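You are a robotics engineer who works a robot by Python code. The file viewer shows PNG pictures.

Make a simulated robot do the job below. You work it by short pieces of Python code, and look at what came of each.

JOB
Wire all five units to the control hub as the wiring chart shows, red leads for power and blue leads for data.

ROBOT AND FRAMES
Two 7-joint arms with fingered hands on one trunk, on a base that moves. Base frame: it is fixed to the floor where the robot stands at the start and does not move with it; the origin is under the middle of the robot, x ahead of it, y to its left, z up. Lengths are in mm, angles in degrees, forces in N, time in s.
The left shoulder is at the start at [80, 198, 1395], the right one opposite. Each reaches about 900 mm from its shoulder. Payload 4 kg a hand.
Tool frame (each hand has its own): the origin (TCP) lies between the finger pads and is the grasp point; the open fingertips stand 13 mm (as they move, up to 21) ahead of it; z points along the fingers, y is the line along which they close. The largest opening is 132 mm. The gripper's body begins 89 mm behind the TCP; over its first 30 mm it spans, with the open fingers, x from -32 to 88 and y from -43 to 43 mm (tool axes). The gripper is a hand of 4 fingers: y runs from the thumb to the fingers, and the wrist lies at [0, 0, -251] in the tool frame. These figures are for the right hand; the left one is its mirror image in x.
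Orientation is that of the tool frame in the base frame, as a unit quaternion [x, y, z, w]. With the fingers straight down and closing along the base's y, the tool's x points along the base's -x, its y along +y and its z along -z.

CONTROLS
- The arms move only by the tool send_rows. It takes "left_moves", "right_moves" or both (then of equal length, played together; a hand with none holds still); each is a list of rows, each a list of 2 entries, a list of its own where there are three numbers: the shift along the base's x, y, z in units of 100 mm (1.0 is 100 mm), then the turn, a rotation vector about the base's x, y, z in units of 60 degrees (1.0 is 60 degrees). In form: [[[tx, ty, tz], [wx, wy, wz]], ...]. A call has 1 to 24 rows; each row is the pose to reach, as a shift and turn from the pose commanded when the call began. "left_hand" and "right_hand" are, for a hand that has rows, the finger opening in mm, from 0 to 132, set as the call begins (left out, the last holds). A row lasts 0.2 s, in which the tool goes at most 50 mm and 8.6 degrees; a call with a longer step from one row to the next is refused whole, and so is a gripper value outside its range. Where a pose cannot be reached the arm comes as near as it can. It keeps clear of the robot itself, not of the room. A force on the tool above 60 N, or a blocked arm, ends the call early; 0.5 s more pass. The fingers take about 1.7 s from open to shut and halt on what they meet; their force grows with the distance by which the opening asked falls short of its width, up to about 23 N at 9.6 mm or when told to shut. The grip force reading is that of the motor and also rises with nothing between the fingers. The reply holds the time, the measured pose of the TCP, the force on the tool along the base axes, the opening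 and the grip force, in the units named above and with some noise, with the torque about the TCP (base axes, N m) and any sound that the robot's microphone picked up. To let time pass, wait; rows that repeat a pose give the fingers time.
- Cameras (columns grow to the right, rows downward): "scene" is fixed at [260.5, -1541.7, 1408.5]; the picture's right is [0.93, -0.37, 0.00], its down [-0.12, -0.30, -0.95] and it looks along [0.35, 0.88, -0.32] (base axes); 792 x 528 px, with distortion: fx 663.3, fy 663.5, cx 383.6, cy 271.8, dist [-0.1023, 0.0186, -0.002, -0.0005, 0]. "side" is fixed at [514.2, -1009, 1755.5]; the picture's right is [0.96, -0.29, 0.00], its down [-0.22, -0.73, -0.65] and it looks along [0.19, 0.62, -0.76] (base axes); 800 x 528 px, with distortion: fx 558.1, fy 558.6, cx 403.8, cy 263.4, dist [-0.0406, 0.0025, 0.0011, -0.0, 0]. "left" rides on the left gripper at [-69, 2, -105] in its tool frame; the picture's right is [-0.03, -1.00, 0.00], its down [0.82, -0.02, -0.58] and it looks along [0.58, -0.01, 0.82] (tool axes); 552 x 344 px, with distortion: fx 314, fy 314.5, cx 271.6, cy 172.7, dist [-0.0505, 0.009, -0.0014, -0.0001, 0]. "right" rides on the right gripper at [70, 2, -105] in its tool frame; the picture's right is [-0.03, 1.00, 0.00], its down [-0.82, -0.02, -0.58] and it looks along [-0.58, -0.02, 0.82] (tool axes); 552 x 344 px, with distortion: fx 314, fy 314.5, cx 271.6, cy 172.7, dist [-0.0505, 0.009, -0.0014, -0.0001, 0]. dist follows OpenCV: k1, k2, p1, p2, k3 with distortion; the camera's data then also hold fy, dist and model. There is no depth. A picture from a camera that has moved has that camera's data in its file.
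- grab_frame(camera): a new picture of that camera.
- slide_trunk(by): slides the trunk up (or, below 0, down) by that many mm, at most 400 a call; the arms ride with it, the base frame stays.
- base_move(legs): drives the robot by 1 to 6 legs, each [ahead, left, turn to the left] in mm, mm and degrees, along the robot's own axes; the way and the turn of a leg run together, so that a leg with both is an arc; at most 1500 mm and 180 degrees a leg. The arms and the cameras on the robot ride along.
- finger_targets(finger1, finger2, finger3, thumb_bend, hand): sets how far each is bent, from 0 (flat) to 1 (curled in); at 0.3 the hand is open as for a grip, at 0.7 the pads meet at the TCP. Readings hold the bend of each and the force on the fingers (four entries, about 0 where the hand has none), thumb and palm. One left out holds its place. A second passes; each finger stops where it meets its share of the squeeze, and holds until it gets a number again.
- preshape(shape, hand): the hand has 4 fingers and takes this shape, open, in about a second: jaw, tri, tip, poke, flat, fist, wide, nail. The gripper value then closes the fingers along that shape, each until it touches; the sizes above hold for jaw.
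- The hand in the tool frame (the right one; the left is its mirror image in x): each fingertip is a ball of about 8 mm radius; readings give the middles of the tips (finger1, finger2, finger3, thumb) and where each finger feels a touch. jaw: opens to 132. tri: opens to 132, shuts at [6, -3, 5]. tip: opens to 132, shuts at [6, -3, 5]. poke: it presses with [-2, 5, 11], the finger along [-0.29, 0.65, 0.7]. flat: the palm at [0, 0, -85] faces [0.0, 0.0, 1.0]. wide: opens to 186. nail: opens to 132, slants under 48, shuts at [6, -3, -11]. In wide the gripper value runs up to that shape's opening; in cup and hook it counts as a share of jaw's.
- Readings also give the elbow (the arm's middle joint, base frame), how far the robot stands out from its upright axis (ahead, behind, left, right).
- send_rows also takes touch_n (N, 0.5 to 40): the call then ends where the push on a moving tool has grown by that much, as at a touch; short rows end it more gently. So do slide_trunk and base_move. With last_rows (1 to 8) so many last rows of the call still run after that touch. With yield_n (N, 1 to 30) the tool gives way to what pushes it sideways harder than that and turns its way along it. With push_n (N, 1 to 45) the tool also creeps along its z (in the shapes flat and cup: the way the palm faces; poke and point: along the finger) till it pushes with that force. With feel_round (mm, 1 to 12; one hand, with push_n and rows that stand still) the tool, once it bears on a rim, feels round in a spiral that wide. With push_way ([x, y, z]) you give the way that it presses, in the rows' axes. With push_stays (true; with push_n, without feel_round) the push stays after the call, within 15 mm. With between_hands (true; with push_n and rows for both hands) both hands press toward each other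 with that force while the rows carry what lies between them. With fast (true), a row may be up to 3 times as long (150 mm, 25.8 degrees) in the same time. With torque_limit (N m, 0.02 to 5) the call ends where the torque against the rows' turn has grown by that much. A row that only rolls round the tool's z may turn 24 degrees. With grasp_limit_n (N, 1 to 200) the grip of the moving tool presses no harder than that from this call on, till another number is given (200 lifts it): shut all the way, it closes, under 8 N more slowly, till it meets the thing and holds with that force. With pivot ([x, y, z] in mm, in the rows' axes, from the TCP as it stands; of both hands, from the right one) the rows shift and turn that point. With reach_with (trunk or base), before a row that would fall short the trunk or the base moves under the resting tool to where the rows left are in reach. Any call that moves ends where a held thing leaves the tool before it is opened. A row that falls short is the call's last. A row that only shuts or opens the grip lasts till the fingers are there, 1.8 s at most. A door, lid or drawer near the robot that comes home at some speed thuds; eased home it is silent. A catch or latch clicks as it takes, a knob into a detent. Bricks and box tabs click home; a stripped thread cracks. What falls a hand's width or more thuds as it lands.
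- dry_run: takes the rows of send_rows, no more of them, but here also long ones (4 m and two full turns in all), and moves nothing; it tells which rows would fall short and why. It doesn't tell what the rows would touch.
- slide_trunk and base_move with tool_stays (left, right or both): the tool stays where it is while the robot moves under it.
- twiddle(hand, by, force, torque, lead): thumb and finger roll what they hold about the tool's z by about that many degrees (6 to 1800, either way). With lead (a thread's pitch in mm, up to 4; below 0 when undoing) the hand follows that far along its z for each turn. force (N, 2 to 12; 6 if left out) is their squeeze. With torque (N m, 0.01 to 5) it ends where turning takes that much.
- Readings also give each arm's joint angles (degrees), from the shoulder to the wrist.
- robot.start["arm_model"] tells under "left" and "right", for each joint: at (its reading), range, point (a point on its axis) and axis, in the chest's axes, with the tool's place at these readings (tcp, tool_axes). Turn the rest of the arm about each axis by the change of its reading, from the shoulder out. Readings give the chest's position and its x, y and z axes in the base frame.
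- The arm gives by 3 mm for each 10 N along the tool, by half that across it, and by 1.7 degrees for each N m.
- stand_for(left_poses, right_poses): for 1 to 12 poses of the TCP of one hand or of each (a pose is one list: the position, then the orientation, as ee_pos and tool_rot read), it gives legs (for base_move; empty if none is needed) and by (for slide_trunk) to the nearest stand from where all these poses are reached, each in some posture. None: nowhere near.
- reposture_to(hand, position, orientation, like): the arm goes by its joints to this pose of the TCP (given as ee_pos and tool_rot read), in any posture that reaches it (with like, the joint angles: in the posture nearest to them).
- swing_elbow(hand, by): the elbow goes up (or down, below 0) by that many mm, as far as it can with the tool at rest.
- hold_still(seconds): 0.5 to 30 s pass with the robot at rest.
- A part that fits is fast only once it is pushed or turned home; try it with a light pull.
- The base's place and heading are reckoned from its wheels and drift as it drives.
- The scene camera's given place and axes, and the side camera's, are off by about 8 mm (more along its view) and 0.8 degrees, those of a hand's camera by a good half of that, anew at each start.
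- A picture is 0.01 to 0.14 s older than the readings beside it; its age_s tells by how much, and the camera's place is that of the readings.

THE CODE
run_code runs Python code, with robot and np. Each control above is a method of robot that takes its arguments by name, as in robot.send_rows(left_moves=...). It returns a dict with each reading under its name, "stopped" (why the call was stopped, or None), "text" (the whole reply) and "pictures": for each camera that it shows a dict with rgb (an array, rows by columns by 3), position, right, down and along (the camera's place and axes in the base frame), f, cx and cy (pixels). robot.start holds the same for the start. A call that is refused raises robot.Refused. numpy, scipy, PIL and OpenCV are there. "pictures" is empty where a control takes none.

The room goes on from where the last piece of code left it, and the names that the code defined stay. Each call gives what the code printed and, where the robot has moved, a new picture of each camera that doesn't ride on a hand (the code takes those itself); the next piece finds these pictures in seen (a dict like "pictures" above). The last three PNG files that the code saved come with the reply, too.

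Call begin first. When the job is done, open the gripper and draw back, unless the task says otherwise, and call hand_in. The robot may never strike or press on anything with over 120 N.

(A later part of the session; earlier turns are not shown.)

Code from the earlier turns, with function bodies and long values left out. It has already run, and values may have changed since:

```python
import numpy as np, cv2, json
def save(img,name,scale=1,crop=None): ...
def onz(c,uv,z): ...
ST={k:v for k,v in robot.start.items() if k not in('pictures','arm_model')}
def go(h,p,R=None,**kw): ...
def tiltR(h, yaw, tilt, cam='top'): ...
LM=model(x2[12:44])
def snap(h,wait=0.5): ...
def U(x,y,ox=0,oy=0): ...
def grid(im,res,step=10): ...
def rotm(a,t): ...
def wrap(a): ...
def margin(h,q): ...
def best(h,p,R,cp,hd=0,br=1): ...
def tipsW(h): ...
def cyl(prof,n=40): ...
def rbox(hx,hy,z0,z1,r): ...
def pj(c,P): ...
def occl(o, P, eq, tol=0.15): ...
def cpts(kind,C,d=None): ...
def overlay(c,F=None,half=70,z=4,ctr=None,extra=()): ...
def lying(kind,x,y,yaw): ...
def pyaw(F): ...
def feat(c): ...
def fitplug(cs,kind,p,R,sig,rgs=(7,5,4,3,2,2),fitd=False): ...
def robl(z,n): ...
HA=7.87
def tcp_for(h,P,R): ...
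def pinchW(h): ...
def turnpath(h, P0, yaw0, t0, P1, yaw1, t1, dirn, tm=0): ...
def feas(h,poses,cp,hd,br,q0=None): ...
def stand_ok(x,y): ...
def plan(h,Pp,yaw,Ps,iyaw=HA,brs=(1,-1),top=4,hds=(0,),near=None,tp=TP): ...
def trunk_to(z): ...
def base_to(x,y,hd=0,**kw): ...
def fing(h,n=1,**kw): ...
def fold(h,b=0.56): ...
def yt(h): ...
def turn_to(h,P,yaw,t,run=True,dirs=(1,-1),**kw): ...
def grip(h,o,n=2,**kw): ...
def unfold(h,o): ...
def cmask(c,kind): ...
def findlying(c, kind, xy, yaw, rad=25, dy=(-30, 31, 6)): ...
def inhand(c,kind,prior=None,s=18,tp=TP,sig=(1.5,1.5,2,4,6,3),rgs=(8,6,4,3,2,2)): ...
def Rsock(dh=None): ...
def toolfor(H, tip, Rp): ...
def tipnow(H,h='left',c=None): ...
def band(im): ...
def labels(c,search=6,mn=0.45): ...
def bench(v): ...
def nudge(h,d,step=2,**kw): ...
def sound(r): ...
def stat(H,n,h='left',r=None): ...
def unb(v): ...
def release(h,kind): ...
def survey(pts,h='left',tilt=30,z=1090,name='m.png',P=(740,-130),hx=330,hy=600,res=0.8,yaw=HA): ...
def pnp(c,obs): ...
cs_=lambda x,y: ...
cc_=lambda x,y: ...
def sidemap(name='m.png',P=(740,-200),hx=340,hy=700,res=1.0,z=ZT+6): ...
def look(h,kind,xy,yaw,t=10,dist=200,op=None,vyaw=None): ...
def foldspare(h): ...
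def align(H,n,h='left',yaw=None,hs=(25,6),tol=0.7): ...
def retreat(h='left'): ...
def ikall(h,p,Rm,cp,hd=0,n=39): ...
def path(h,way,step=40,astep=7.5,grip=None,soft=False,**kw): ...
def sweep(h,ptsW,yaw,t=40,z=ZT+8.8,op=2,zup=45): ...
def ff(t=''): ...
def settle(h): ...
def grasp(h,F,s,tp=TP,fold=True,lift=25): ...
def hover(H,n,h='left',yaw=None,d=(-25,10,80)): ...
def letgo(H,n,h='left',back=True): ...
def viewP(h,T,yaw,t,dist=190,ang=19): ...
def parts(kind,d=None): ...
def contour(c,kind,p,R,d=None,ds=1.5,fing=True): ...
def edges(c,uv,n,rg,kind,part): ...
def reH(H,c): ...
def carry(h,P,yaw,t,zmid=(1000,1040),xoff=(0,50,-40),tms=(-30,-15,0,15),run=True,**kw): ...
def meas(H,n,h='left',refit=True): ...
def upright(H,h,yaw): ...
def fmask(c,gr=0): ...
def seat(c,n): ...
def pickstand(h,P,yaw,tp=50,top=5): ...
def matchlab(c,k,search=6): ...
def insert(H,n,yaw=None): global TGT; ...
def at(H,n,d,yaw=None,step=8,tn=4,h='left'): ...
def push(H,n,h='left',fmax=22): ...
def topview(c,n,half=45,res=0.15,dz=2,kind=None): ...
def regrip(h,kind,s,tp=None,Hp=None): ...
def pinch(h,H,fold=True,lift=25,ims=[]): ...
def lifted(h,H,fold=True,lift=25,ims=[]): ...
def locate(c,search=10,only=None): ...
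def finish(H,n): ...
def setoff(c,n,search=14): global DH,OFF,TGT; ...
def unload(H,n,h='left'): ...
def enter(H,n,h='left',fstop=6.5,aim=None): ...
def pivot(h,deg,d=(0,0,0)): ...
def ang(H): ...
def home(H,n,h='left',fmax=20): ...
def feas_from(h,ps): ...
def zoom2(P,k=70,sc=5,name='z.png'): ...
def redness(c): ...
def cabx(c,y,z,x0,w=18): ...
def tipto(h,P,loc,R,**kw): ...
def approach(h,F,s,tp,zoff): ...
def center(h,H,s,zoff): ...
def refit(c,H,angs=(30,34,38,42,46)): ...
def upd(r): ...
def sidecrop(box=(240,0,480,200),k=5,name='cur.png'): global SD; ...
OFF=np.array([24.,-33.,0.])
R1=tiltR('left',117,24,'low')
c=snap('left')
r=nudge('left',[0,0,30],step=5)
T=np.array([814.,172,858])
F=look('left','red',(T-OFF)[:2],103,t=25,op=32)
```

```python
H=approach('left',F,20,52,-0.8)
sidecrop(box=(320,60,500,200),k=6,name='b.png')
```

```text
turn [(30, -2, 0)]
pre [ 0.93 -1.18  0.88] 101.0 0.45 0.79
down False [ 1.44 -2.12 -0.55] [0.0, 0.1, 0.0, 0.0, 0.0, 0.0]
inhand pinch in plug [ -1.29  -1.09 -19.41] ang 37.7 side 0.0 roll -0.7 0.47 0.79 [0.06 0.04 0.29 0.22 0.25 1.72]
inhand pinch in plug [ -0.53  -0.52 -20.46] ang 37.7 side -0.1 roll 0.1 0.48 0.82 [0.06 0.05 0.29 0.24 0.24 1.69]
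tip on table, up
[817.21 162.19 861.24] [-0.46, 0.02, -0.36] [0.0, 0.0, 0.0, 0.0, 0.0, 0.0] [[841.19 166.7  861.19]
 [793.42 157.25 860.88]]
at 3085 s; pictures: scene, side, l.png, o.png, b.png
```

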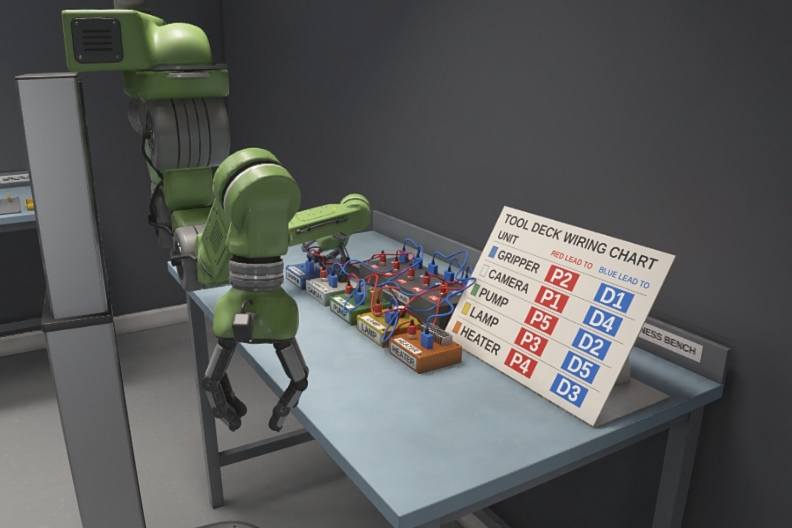

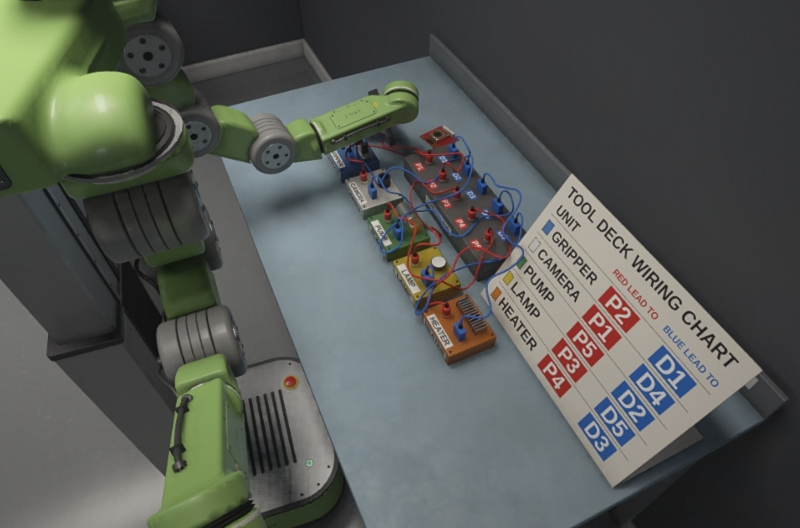

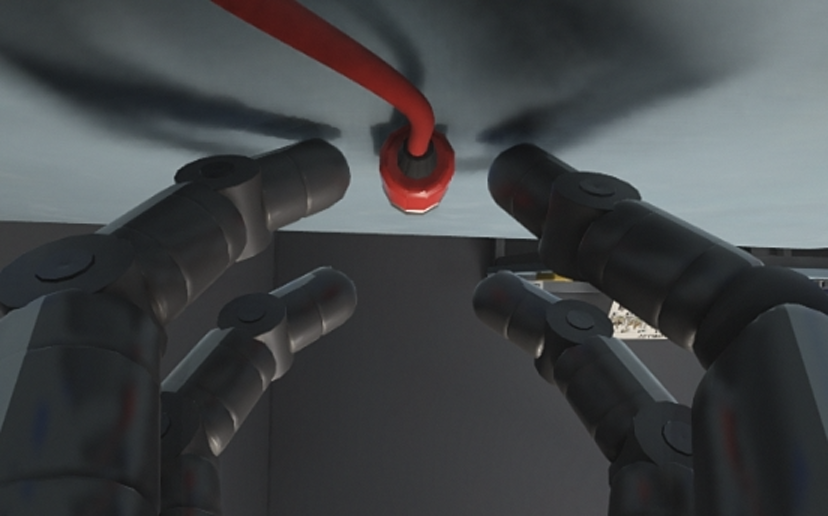

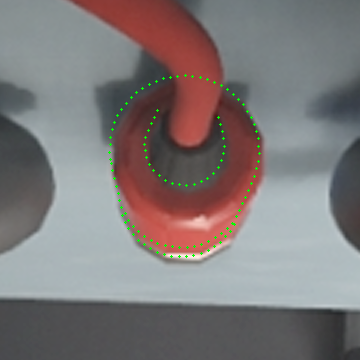

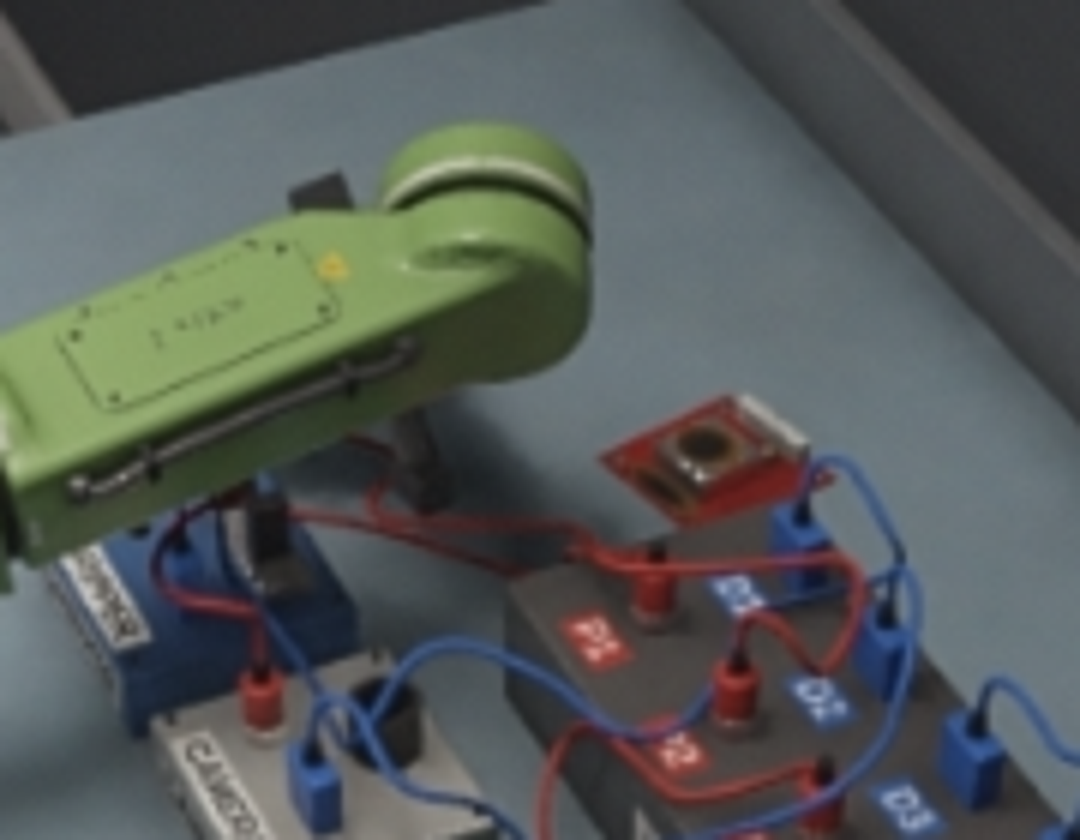

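```python
c=snap('left');H=inhand(c,'red',(H['pl'],H['Rl']),sig=(2,2,2,3,2,2),rgs=(6,4,3,2))
H=pinch('left',H)
c=snap('left');save(c,'l.png',1.5)
sidecrop(box=(320,60,500,200),k=6,name='b.png')
```

```text
inhand pinch in plug [ -1.6    0.3  -19.99] ang 37.7 side 0.0 roll -0.4 0.51 0.78 [0.07 0.04 0.3  0.23 0.25 1.69]
grip [10.5, 0.0, 0.0, 0.0, 10.6, 0.1] 10.1 [-18.3, 14.1, 4.9] [-17.9, -13.3, 4.1] 5.8 -6.5
Traceback (most recent call last):
  File "code250", line 2, in <module>
    H=pinch('left',H)
  File "code95", line 7, in pinch
    if ST[h+'_finger forces'][0]<16: save(snap(h),'l.png',1.5);raise Halt('no grip')
                                                               ^^^^^^^^^^^^^^^^^^^^^
Halt: no grip
at 3101 s; pictures: scene, side, l.png
```

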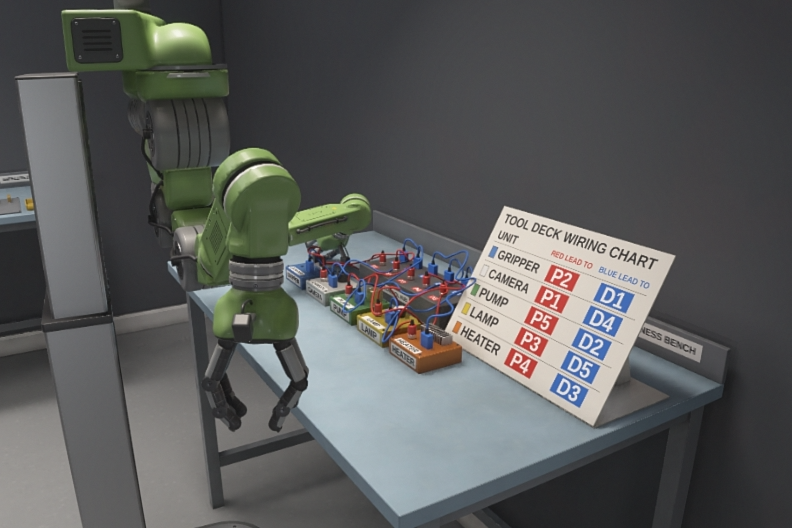

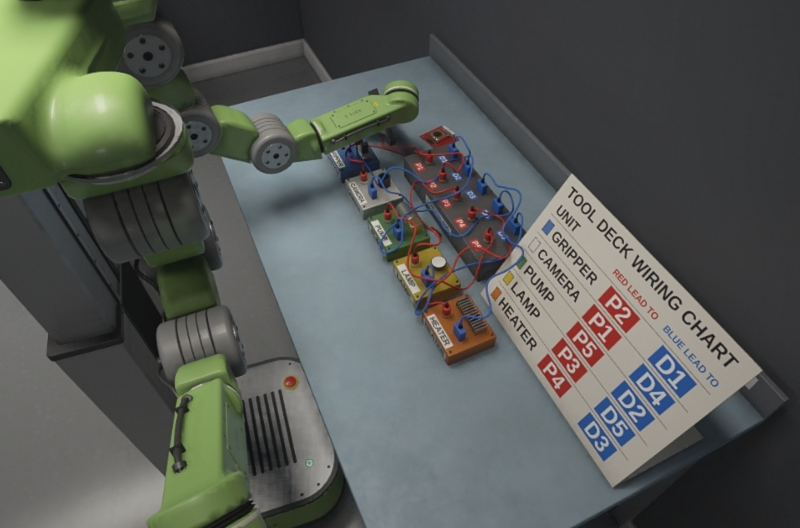

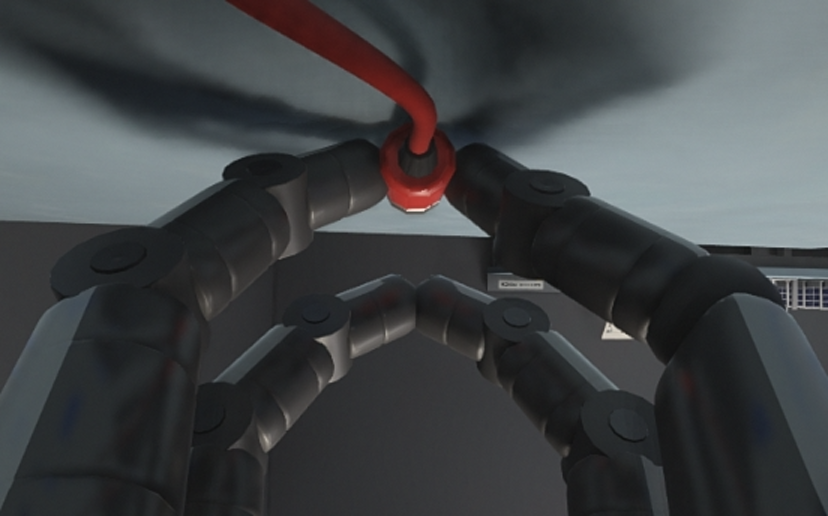

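```python
grip('left',20,3);grip('left',28,3);upd(robot.hold_still(seconds=1.0))
for i in range(4):
    c=snap('left');H=inhand(c,'red',(H['pl'],H['Rl']),sig=(2,2,2,3,2,2),rgs=(6,4,3,2))
    pp=H['Rl'].inv().apply(np.array([-18,0,5.])-H['pl'])
    print(pp,ST['left_finger forces'],pinchW('left'))
    if pp[0]>-0.9 or max(ST['left_finger forces'])>0.4: break
    nudge('left',[0,0,-0.7],step=1);upd(robot.hold_still(seconds=0.5))
save(c,'l.png',1.5);save(overlay(c,H,60,3),'o.png')
```

```text
inhand pinch in plug [ -1.5    0.26 -19.79] ang 37.7 side 0.3 roll -0.2 0.47 0.8 [0.06 0.05 0.29 0.23 0.25 1.69]
[ -1.5    0.26 -19.79] [0.1, 0.0, 0.0, 0.0, 0.0, 0.1] [817.31 161.59 861.24]
inhand pinch in plug [ -0.91   0.29 -19.96] ang 37.7 side 0.2 roll 0.5 0.46 0.8 [0.06 0.04 0.28 0.23 0.25 1.71]
[ -0.91   0.29 -19.96] [0.2, 0.0, 0.1, 0.1, 0.0, 0.0] [816.41 161.89 860.24]
inhand pinch in plug [ -0.66   0.38 -20.43] ang 37.5 side 0.3 roll 0.8 0.49 0.8 [0.06 0.04 0.29 0.22 0.25 1.7 ]
[ -0.66   0.38 -20.43] [0.6, 0.1, 0.0, 0.1, 2.3, 0.0] [816.49 161.39 860.04]
at 3108 s; pictures: scene, side, l.png, o.png
```

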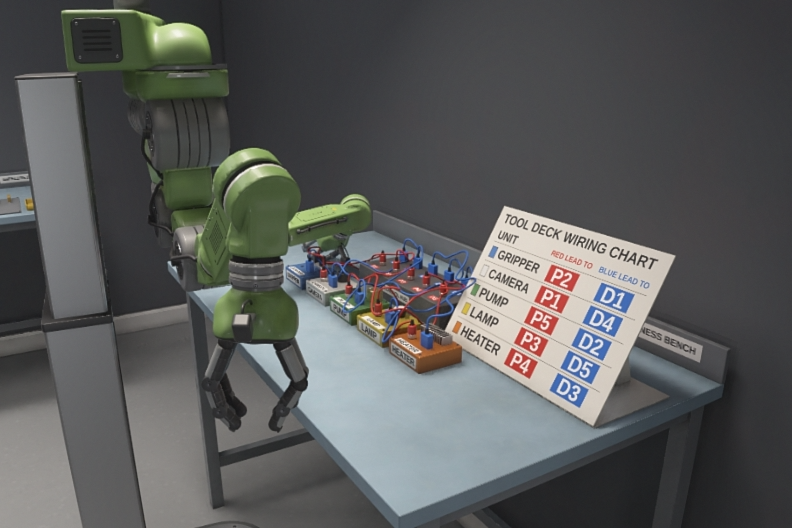

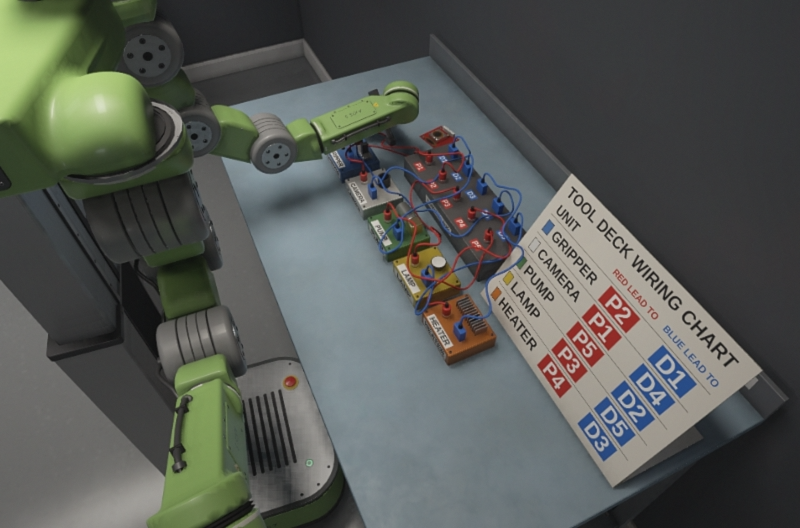

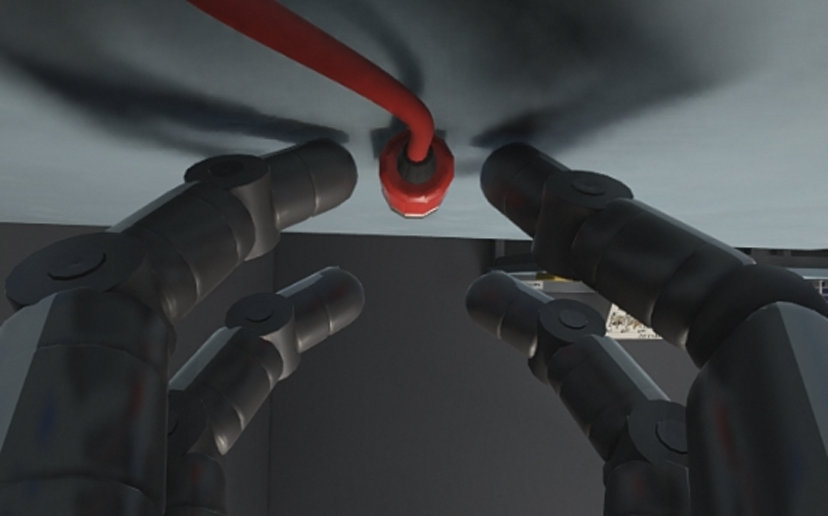

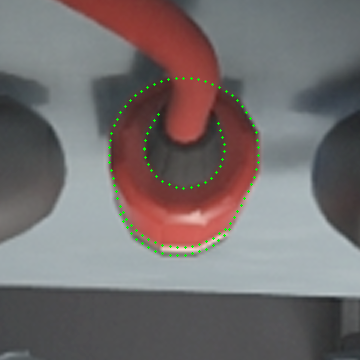

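```python
for i in range(5):
    nudge('left',[0,0,0.45],step=1);upd(robot.hold_still(seconds=0.5));print(ST['left_finger forces'],pinchW('left'))
    if max(ST['left_finger forces'])<0.3: break
c=snap('left');H=inhand(c,'red',(H['pl'],H['Rl']),sig=(2,2,2,3,2,2),rgs=(6,4,3,2))
H=pinch('left',H)
c=snap('left');save(c,'l.png',1.5)
sidecrop(box=(320,60,500,200),k=6,name='b.png')
```

```text
[0.1, 0.0, 0.0, 0.0, 1.6, 0.0] [817.47 161.08 859.84]
[0.8, 0.0, 0.0, 0.1, 0.8, 0.0] [817.63 161.   859.74]
[0.0, 0.0, 0.1, 0.1, 0.1, 0.0] [817.53 161.   860.34]
inhand pinch in plug [ -1.18   0.4  -20.61] ang 37.7 side 0.3 roll 1.1 0.48 0.79 [0.06 0.04 0.29 0.22 0.25 1.7 ]
grip [21.3, 0.0, 0.0, 0.1, 21.4, 0.0] 22.7 [-18.6, 12.7, 5.6] [-17.5, -13.4, 4.9] 5.1 -4.7
grip [21.3, 0.0, 0.0, 0.0, 21.4, 0.0] 23.1 [-18.6, 12.7, 5.6] [-17.5, -13.4, 4.9] 5.1 -4.7
fold [17.7, 9.5, -15.5] [21.3, 0.0, 0.0, 0.1, 21.3, 0.0]
inhand pinch in plug [ -0.37  -0.89 -19.33] ang 37.8 side 0.5 roll 0.8 0.43 0.72 [0.06 0.07 0.25 0.34 0.28 2.44]
at 3131 s; pictures: scene, side, o.png, l.png, b.png
```

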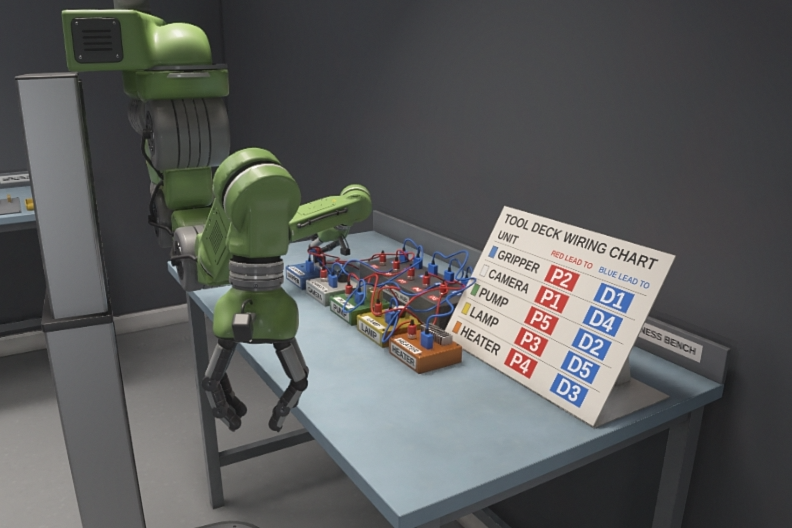

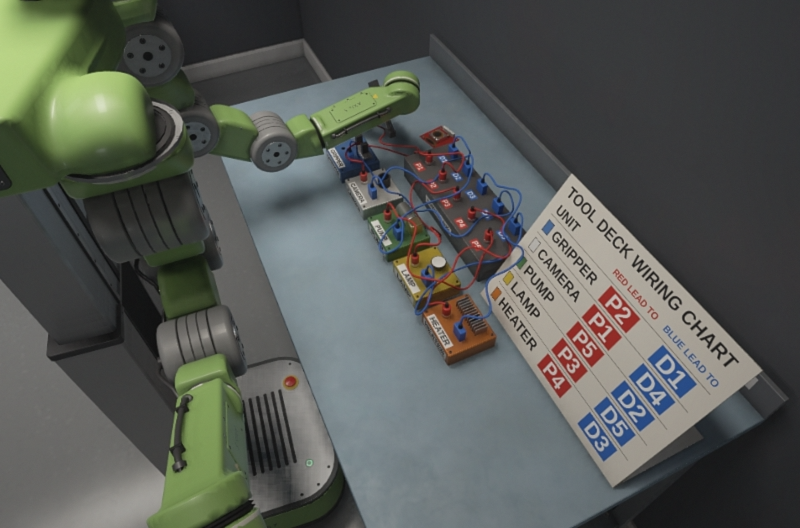

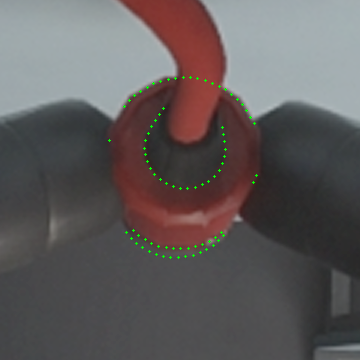

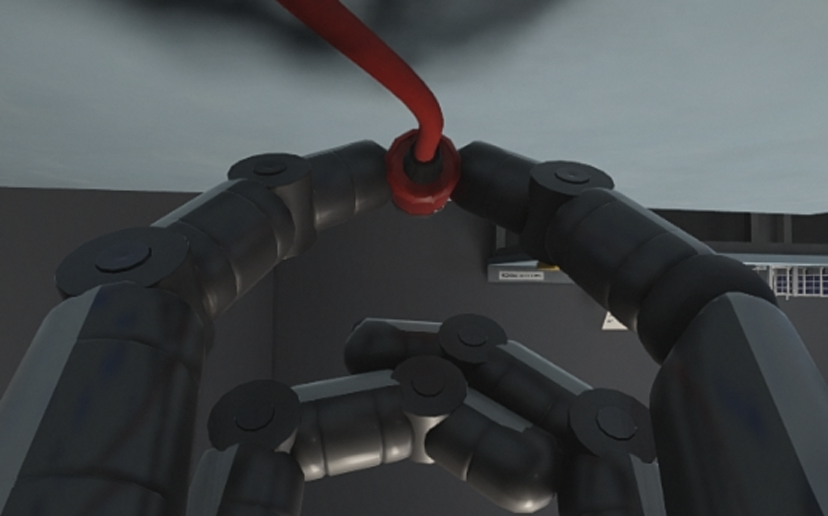

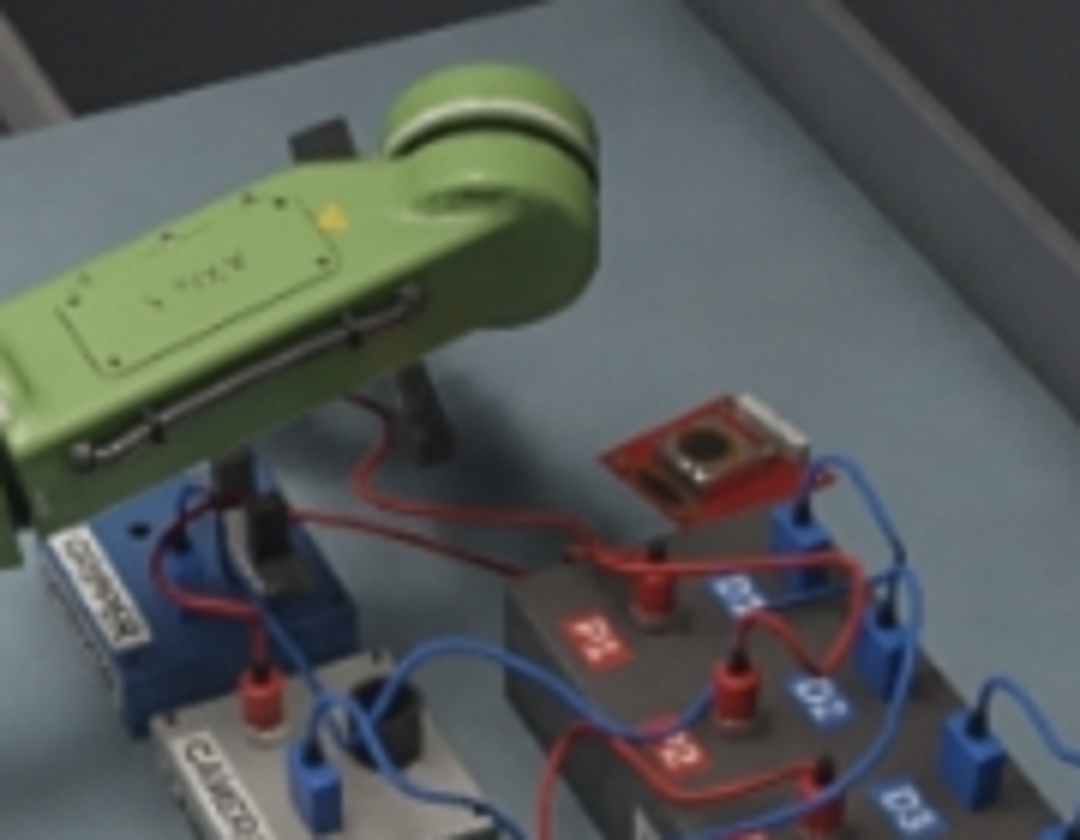

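```python
turn_to('left',np.array([800,110,990.]),103,30,step=12)
def insstand(n,yaw,top=10):
    o=[];Rp=upright(H,'left',yaw)
    a,R=toolfor(H,LM[n]+OFF,Rp);b=a+[0,0,110]
    for cz in(1280,1330,1380,1420):
        for x in range(-100,301,50):
            for y in range(-500,301,50):
                if stand_ok(x,y):
                    w=a-R.apply([0,0,251]);w2=b-R.apply([0,0,251]);sh=np.array([x+80,y+198,cz])
                    dd=min(np.linalg.norm(w-sh),np.linalg.norm(w2-sh))
                    if dd<400: continue
                    m=min(best('left',a,R,[x,y,cz],0,-1)[0],best('left',b,R,[x,y,cz],0,-1)[0])
                    if m>8: o.append((round(float(m)),x,y,cz,round(dd)))
    o.sort(key=lambda a:-a[0]);return o
o=insstand('Gp',HA-22);print(o[:15]);print([a for a in o if a[1]>=200][:15])
```

```text
turn [(11, 2, 0)]
[(53, 0, -250, 1280, 506), (52, 0, -200, 1280, 494), (52, 0, -150, 1280, 487), (52, 0, -100, 1280, 486), (52, 0, -50, 1280, 489), (52, 0, -200, 1330, 503), (52, 0, -150, 1330, 496), (52, 0, -100, 1330, 495), (52, 0, -50, 1330, 498), (52, 50, -350, 1330, 507), (52, 0, -150, 1380, 510), (52, 0, -100, 1380, 509), (51, 0, -300, 1280, 522), (51, 0, 0, 1280, 498), (51, 0, -250, 1330, 514)]
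[(47, 200, -500, 1380, 509), (45, 250, -500, 1420, 498), (44, 200, -500, 1420, 523), (44, 200, -450, 1420, 487), (42, 200, -500, 1330, 495), (42, 200, -450, 1380, 471), (42, 250, -450, 1420, 459), (41, 200, -400, 1380, 436), (41, 250, -500, 1380, 483), (40, 200, -400, 1420, 453), (37, 200, -450, 1330, 456), (37, 200, -350, 1380, 405), (37, 250, -450, 1380, 443), (37, 200, -350, 1420, 423), (37, 250, -400, 1420, 424)]
at 3134 s; pictures: scene, side
```

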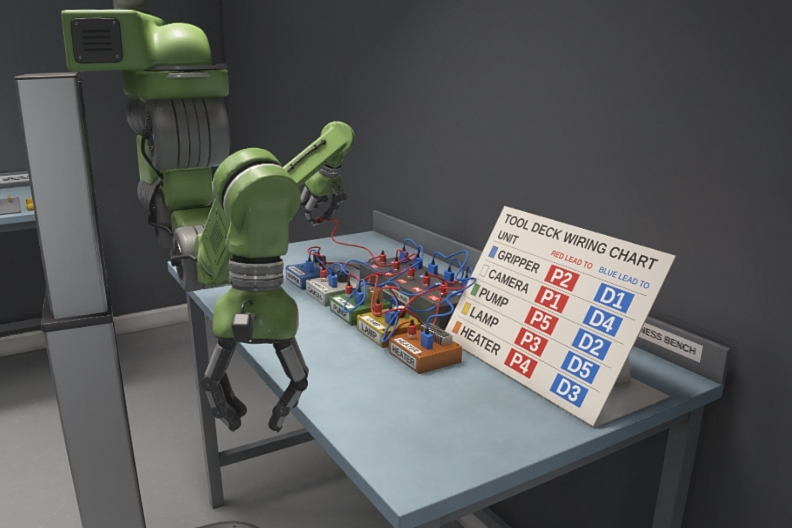

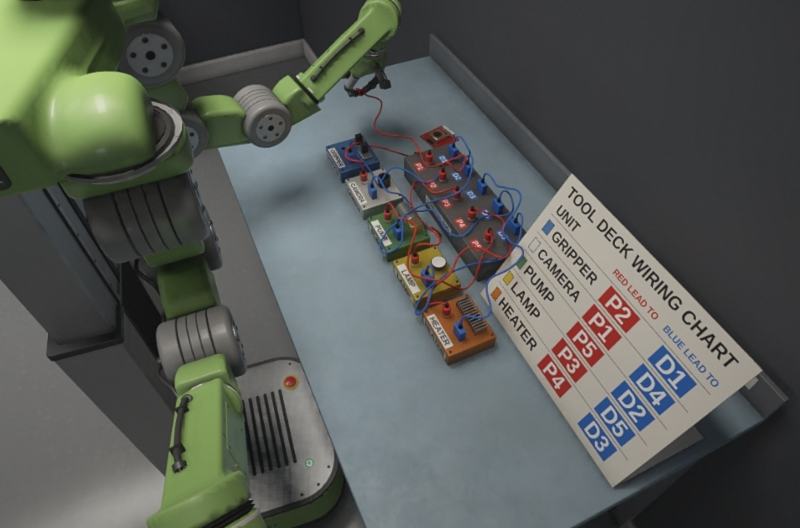

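```python
r=robot.base_move(legs=[[-140,0,0]],tool_stays='left'); upd(r); print(r['stopped'],r['left_ee_pos'],r['robot x, y, heading'],r['left_joint angles'])
carry('left',np.array([790,90,1010.]),HA-22+180,-38,zmid=(1010,1030),xoff=(0,-20))
r=robot.base_move(legs=[[-120,30,0]],tool_stays='left'); upd(r); print(r['stopped'],r['left_ee_pos'],r['robot x, y, heading'],r['left_joint angles'],r['chest position'])
c=snap('left');save(c,'l.png',2)
sidecrop(box=(300,60,480,200),k=6,name='b.png')
```

```text
None [794.4, 123.3, 1001.6] [160.0, -293.1, -1.2] [10.9, 40.4, 33.7, 32.6, 18.5, -134.1, 44.2]
carry [[20.9, 62.8, -30.0, 1010.0, 0.0, 0.2], [18.4, 62.8, -30.0, 1010.0, 0.0, -0.2]]
None [774.5, 95.7, 1002.3] [39.5, -255.0, -1.1] [22.8, 20.7, 56.1, 30.3, 48.5, -90.2, 81.4] [43.5, -259.8, 1305.2]
at 3147 s; pictures: scene, side, l.png, b.png
```

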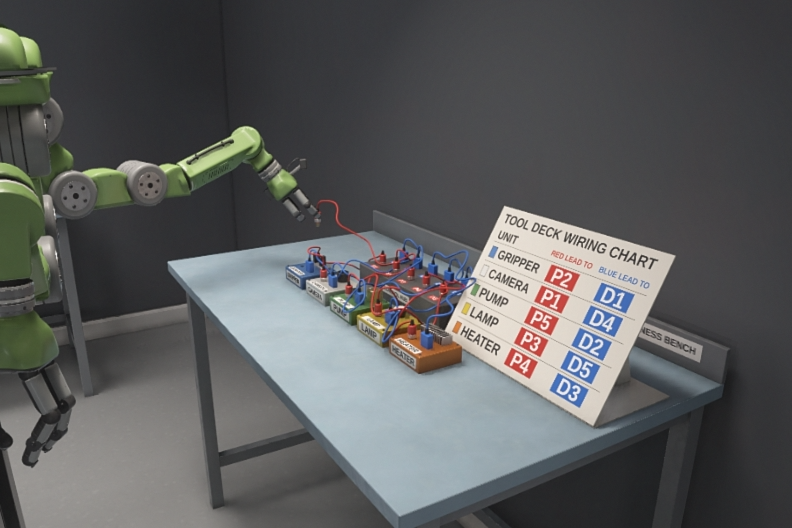

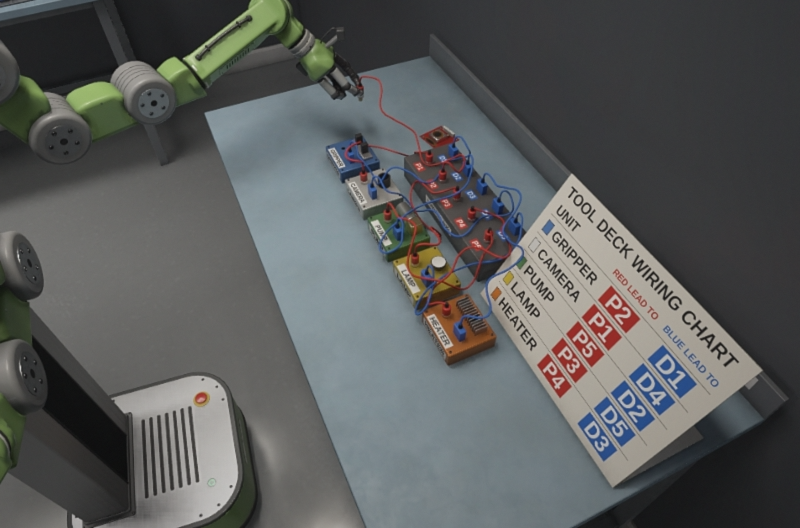

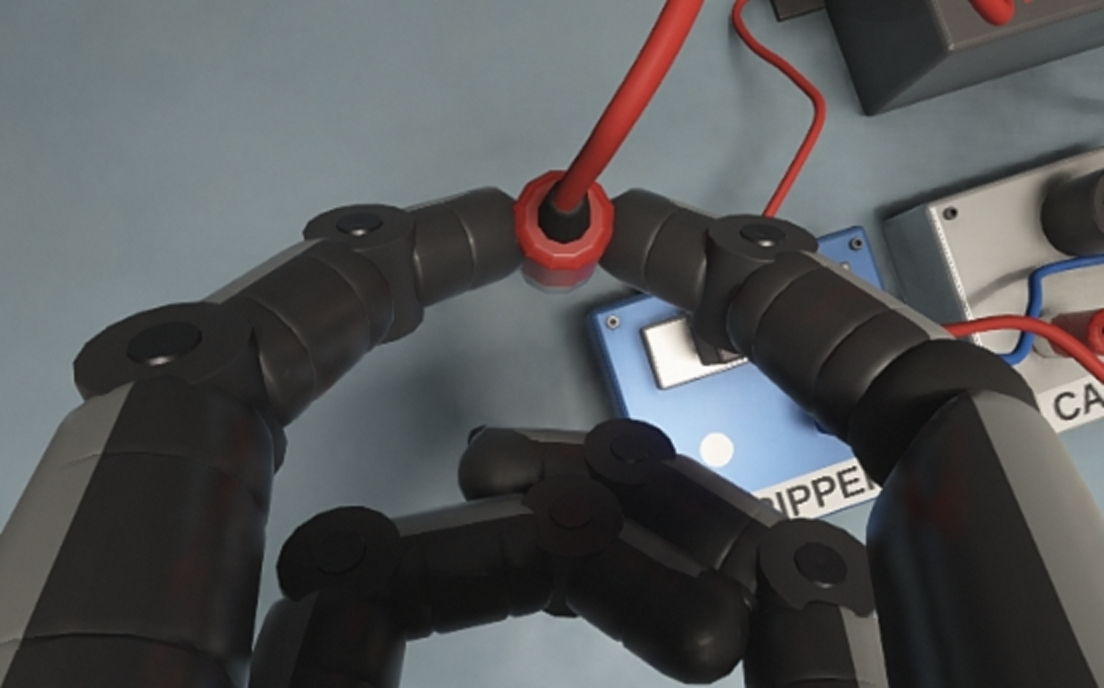

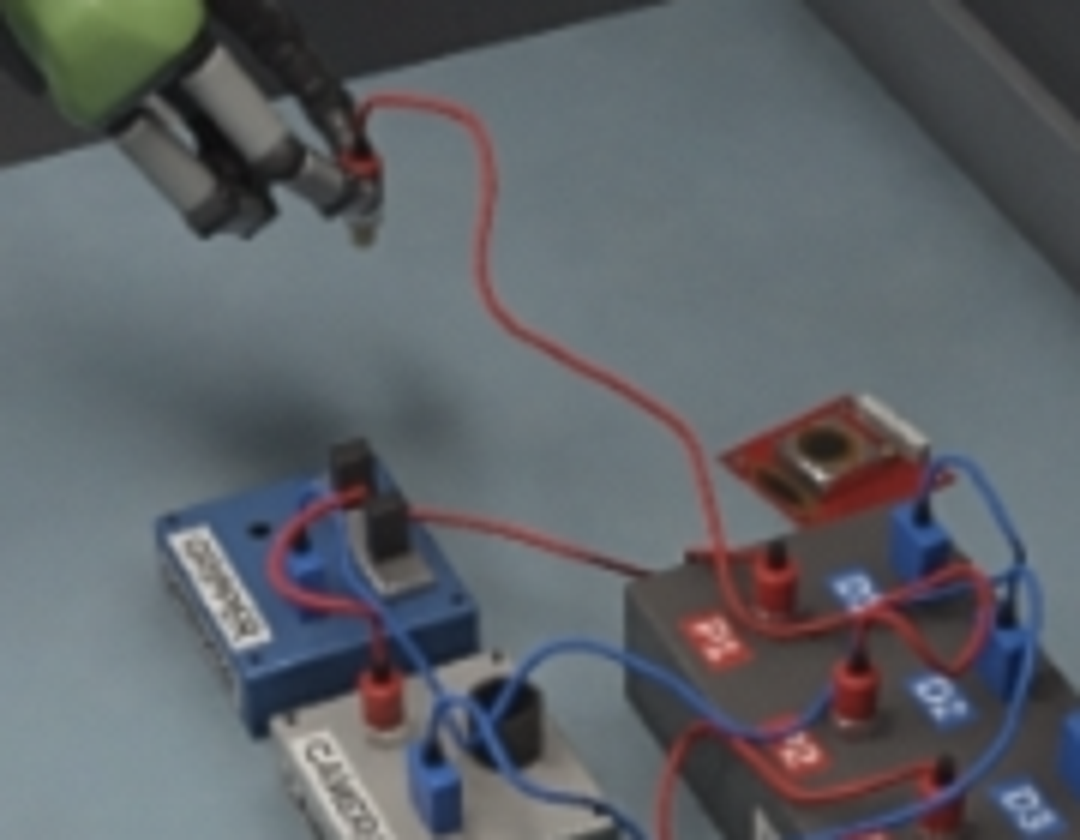

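```python
n='Gp';TGT=n
H=refit(c,H,angs=(34,38,42))
print(onz(c,(716/2,450/2),885)-LM['Gp'])
H=hover(H,n,yaw=HA-22,d=(-45,15,60))
print(OFF)
zoom2(LM[n]+[0,0,30],40,10)
```

```text
34 40.2 [ -0.64  -0.87 -19.62] 0.71 0.39
38 40.2 [ -0.65  -0.9  -19.68] 0.71 0.42
42 40.3 [ -0.63  -0.91 -19.75] 0.72 0.39
[ 33.08 -29.95  -0.24]
inhand pinch in plug [ -1.75  -1.62 -20.48] ang 31.1 side -1.7 roll 12.9 0.58 0.7 [0.09 0.1  0.29 0.43 0.25 1.17]
seen {'Gp': [33.45, -29.64]}
labels {'C': ([24.69, -29.01], 0.92)}
OFF [ 33.41 -29.45   0.  ] DH -3.07
[ 33.41 -29.45   0.  ]
at 3149 s; pictures: scene, side, v.png, z.png
```

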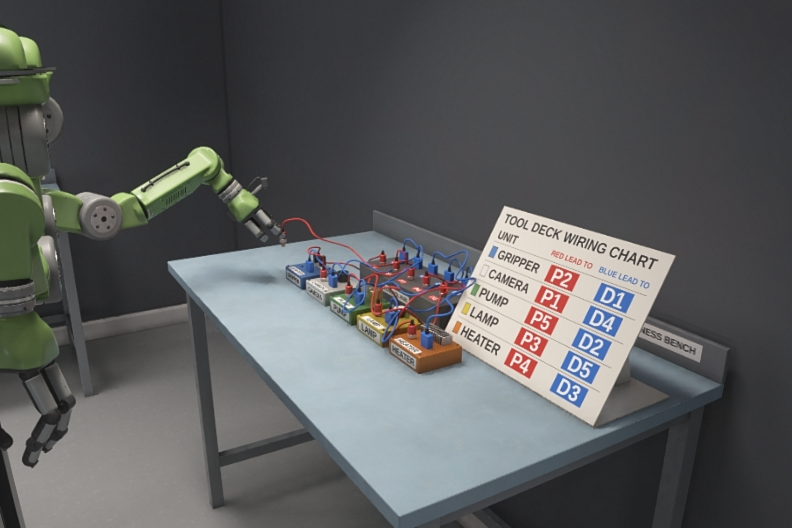

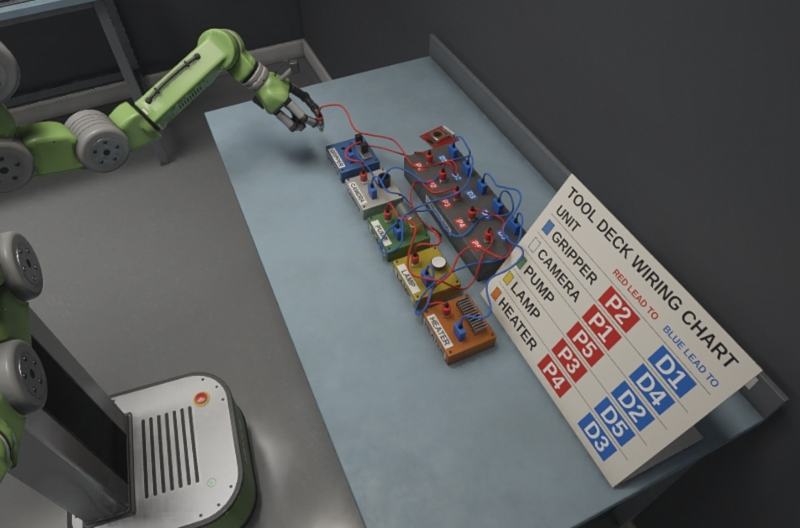

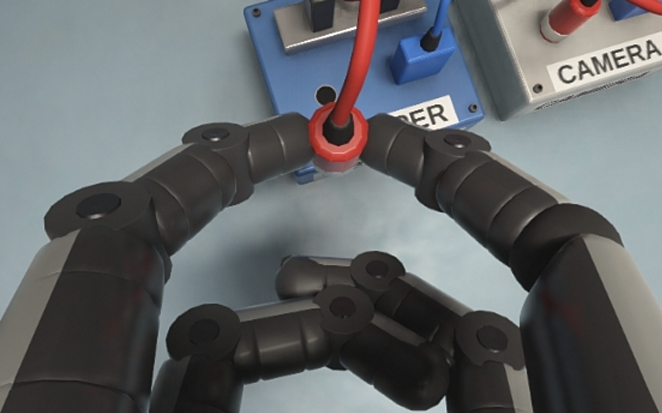

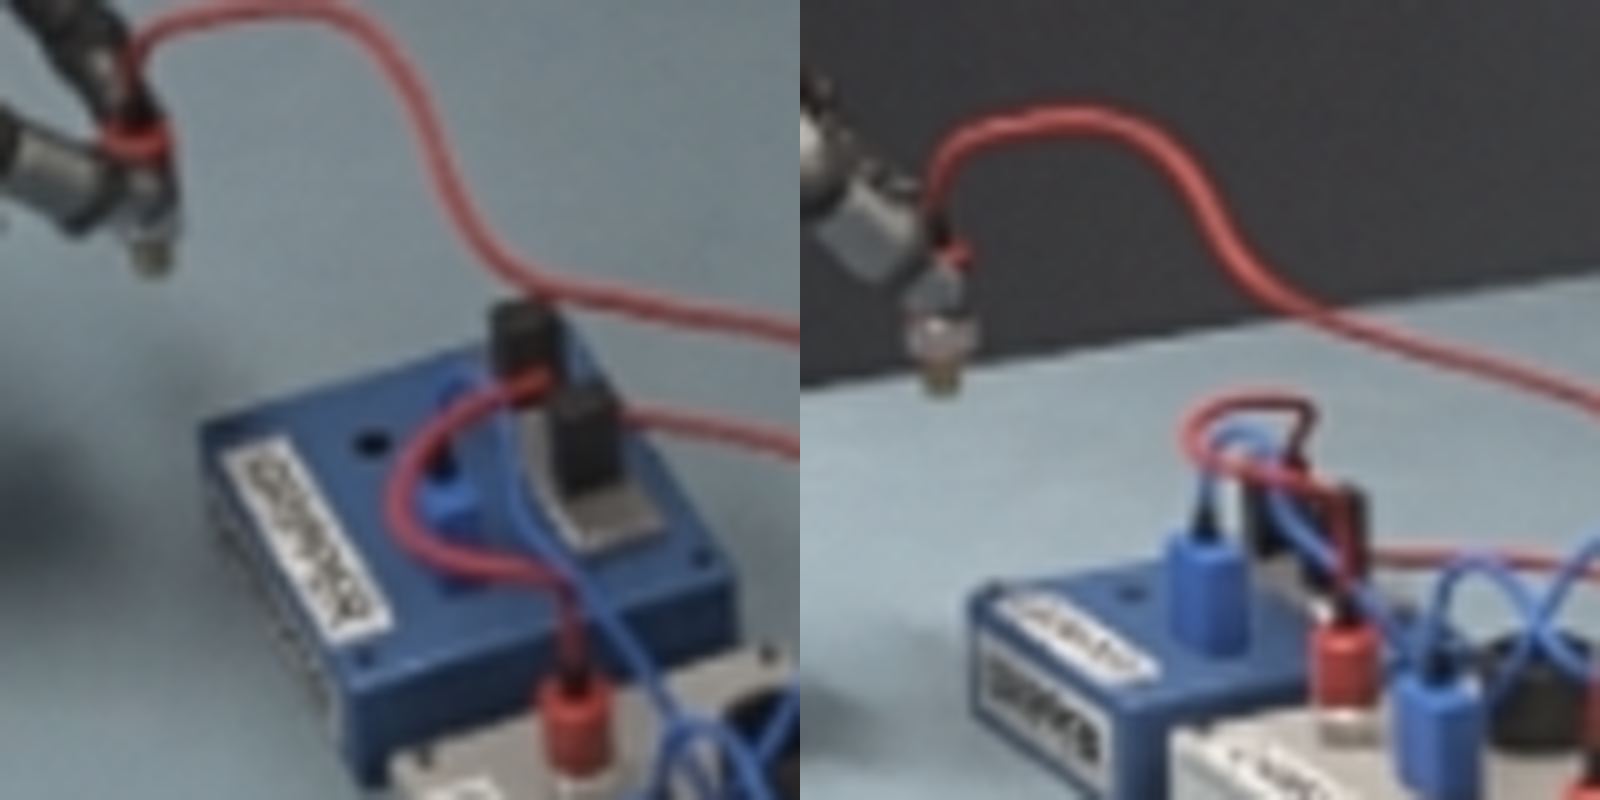

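```python
c=snap('left');H=refit(c,H,angs=(34,38,42,46))
save(overlay(c,H,60,3),'o.png')
c=at(H,n,(-25,6,35),yaw=HA-22);save(c,'l.png',2);H=refit(c,H,angs=(36,40,44));setoff(c,n)
```

```text
34 40.7 [ -0.91  -0.78 -20.43] 0.62 0.43
38 40.8 [ -0.92  -0.79 -20.42] 0.64 0.42
42 40.8 [ -0.93  -0.8  -20.46] 0.64 0.42
46 40.8 [ -0.94  -0.8  -20.5 ] 0.64 0.42
36 40.7 [ -0.82  -0.86 -20.29] 0.68 0.46
40 40.7 [ -0.83  -0.86 -20.31] 0.69 0.46
44 40.8 [ -0.83  -0.86 -20.35] 0.7 0.46
seen {}
labels {'G': ([32.9, -29.94], 0.72), 'C': ([24.64, -29.78], 0.91)}
OFF [ 32.93 -29.98   0.  ] DH -2.94
at 3152 s; pictures: scene, side, o.png, l.png
```

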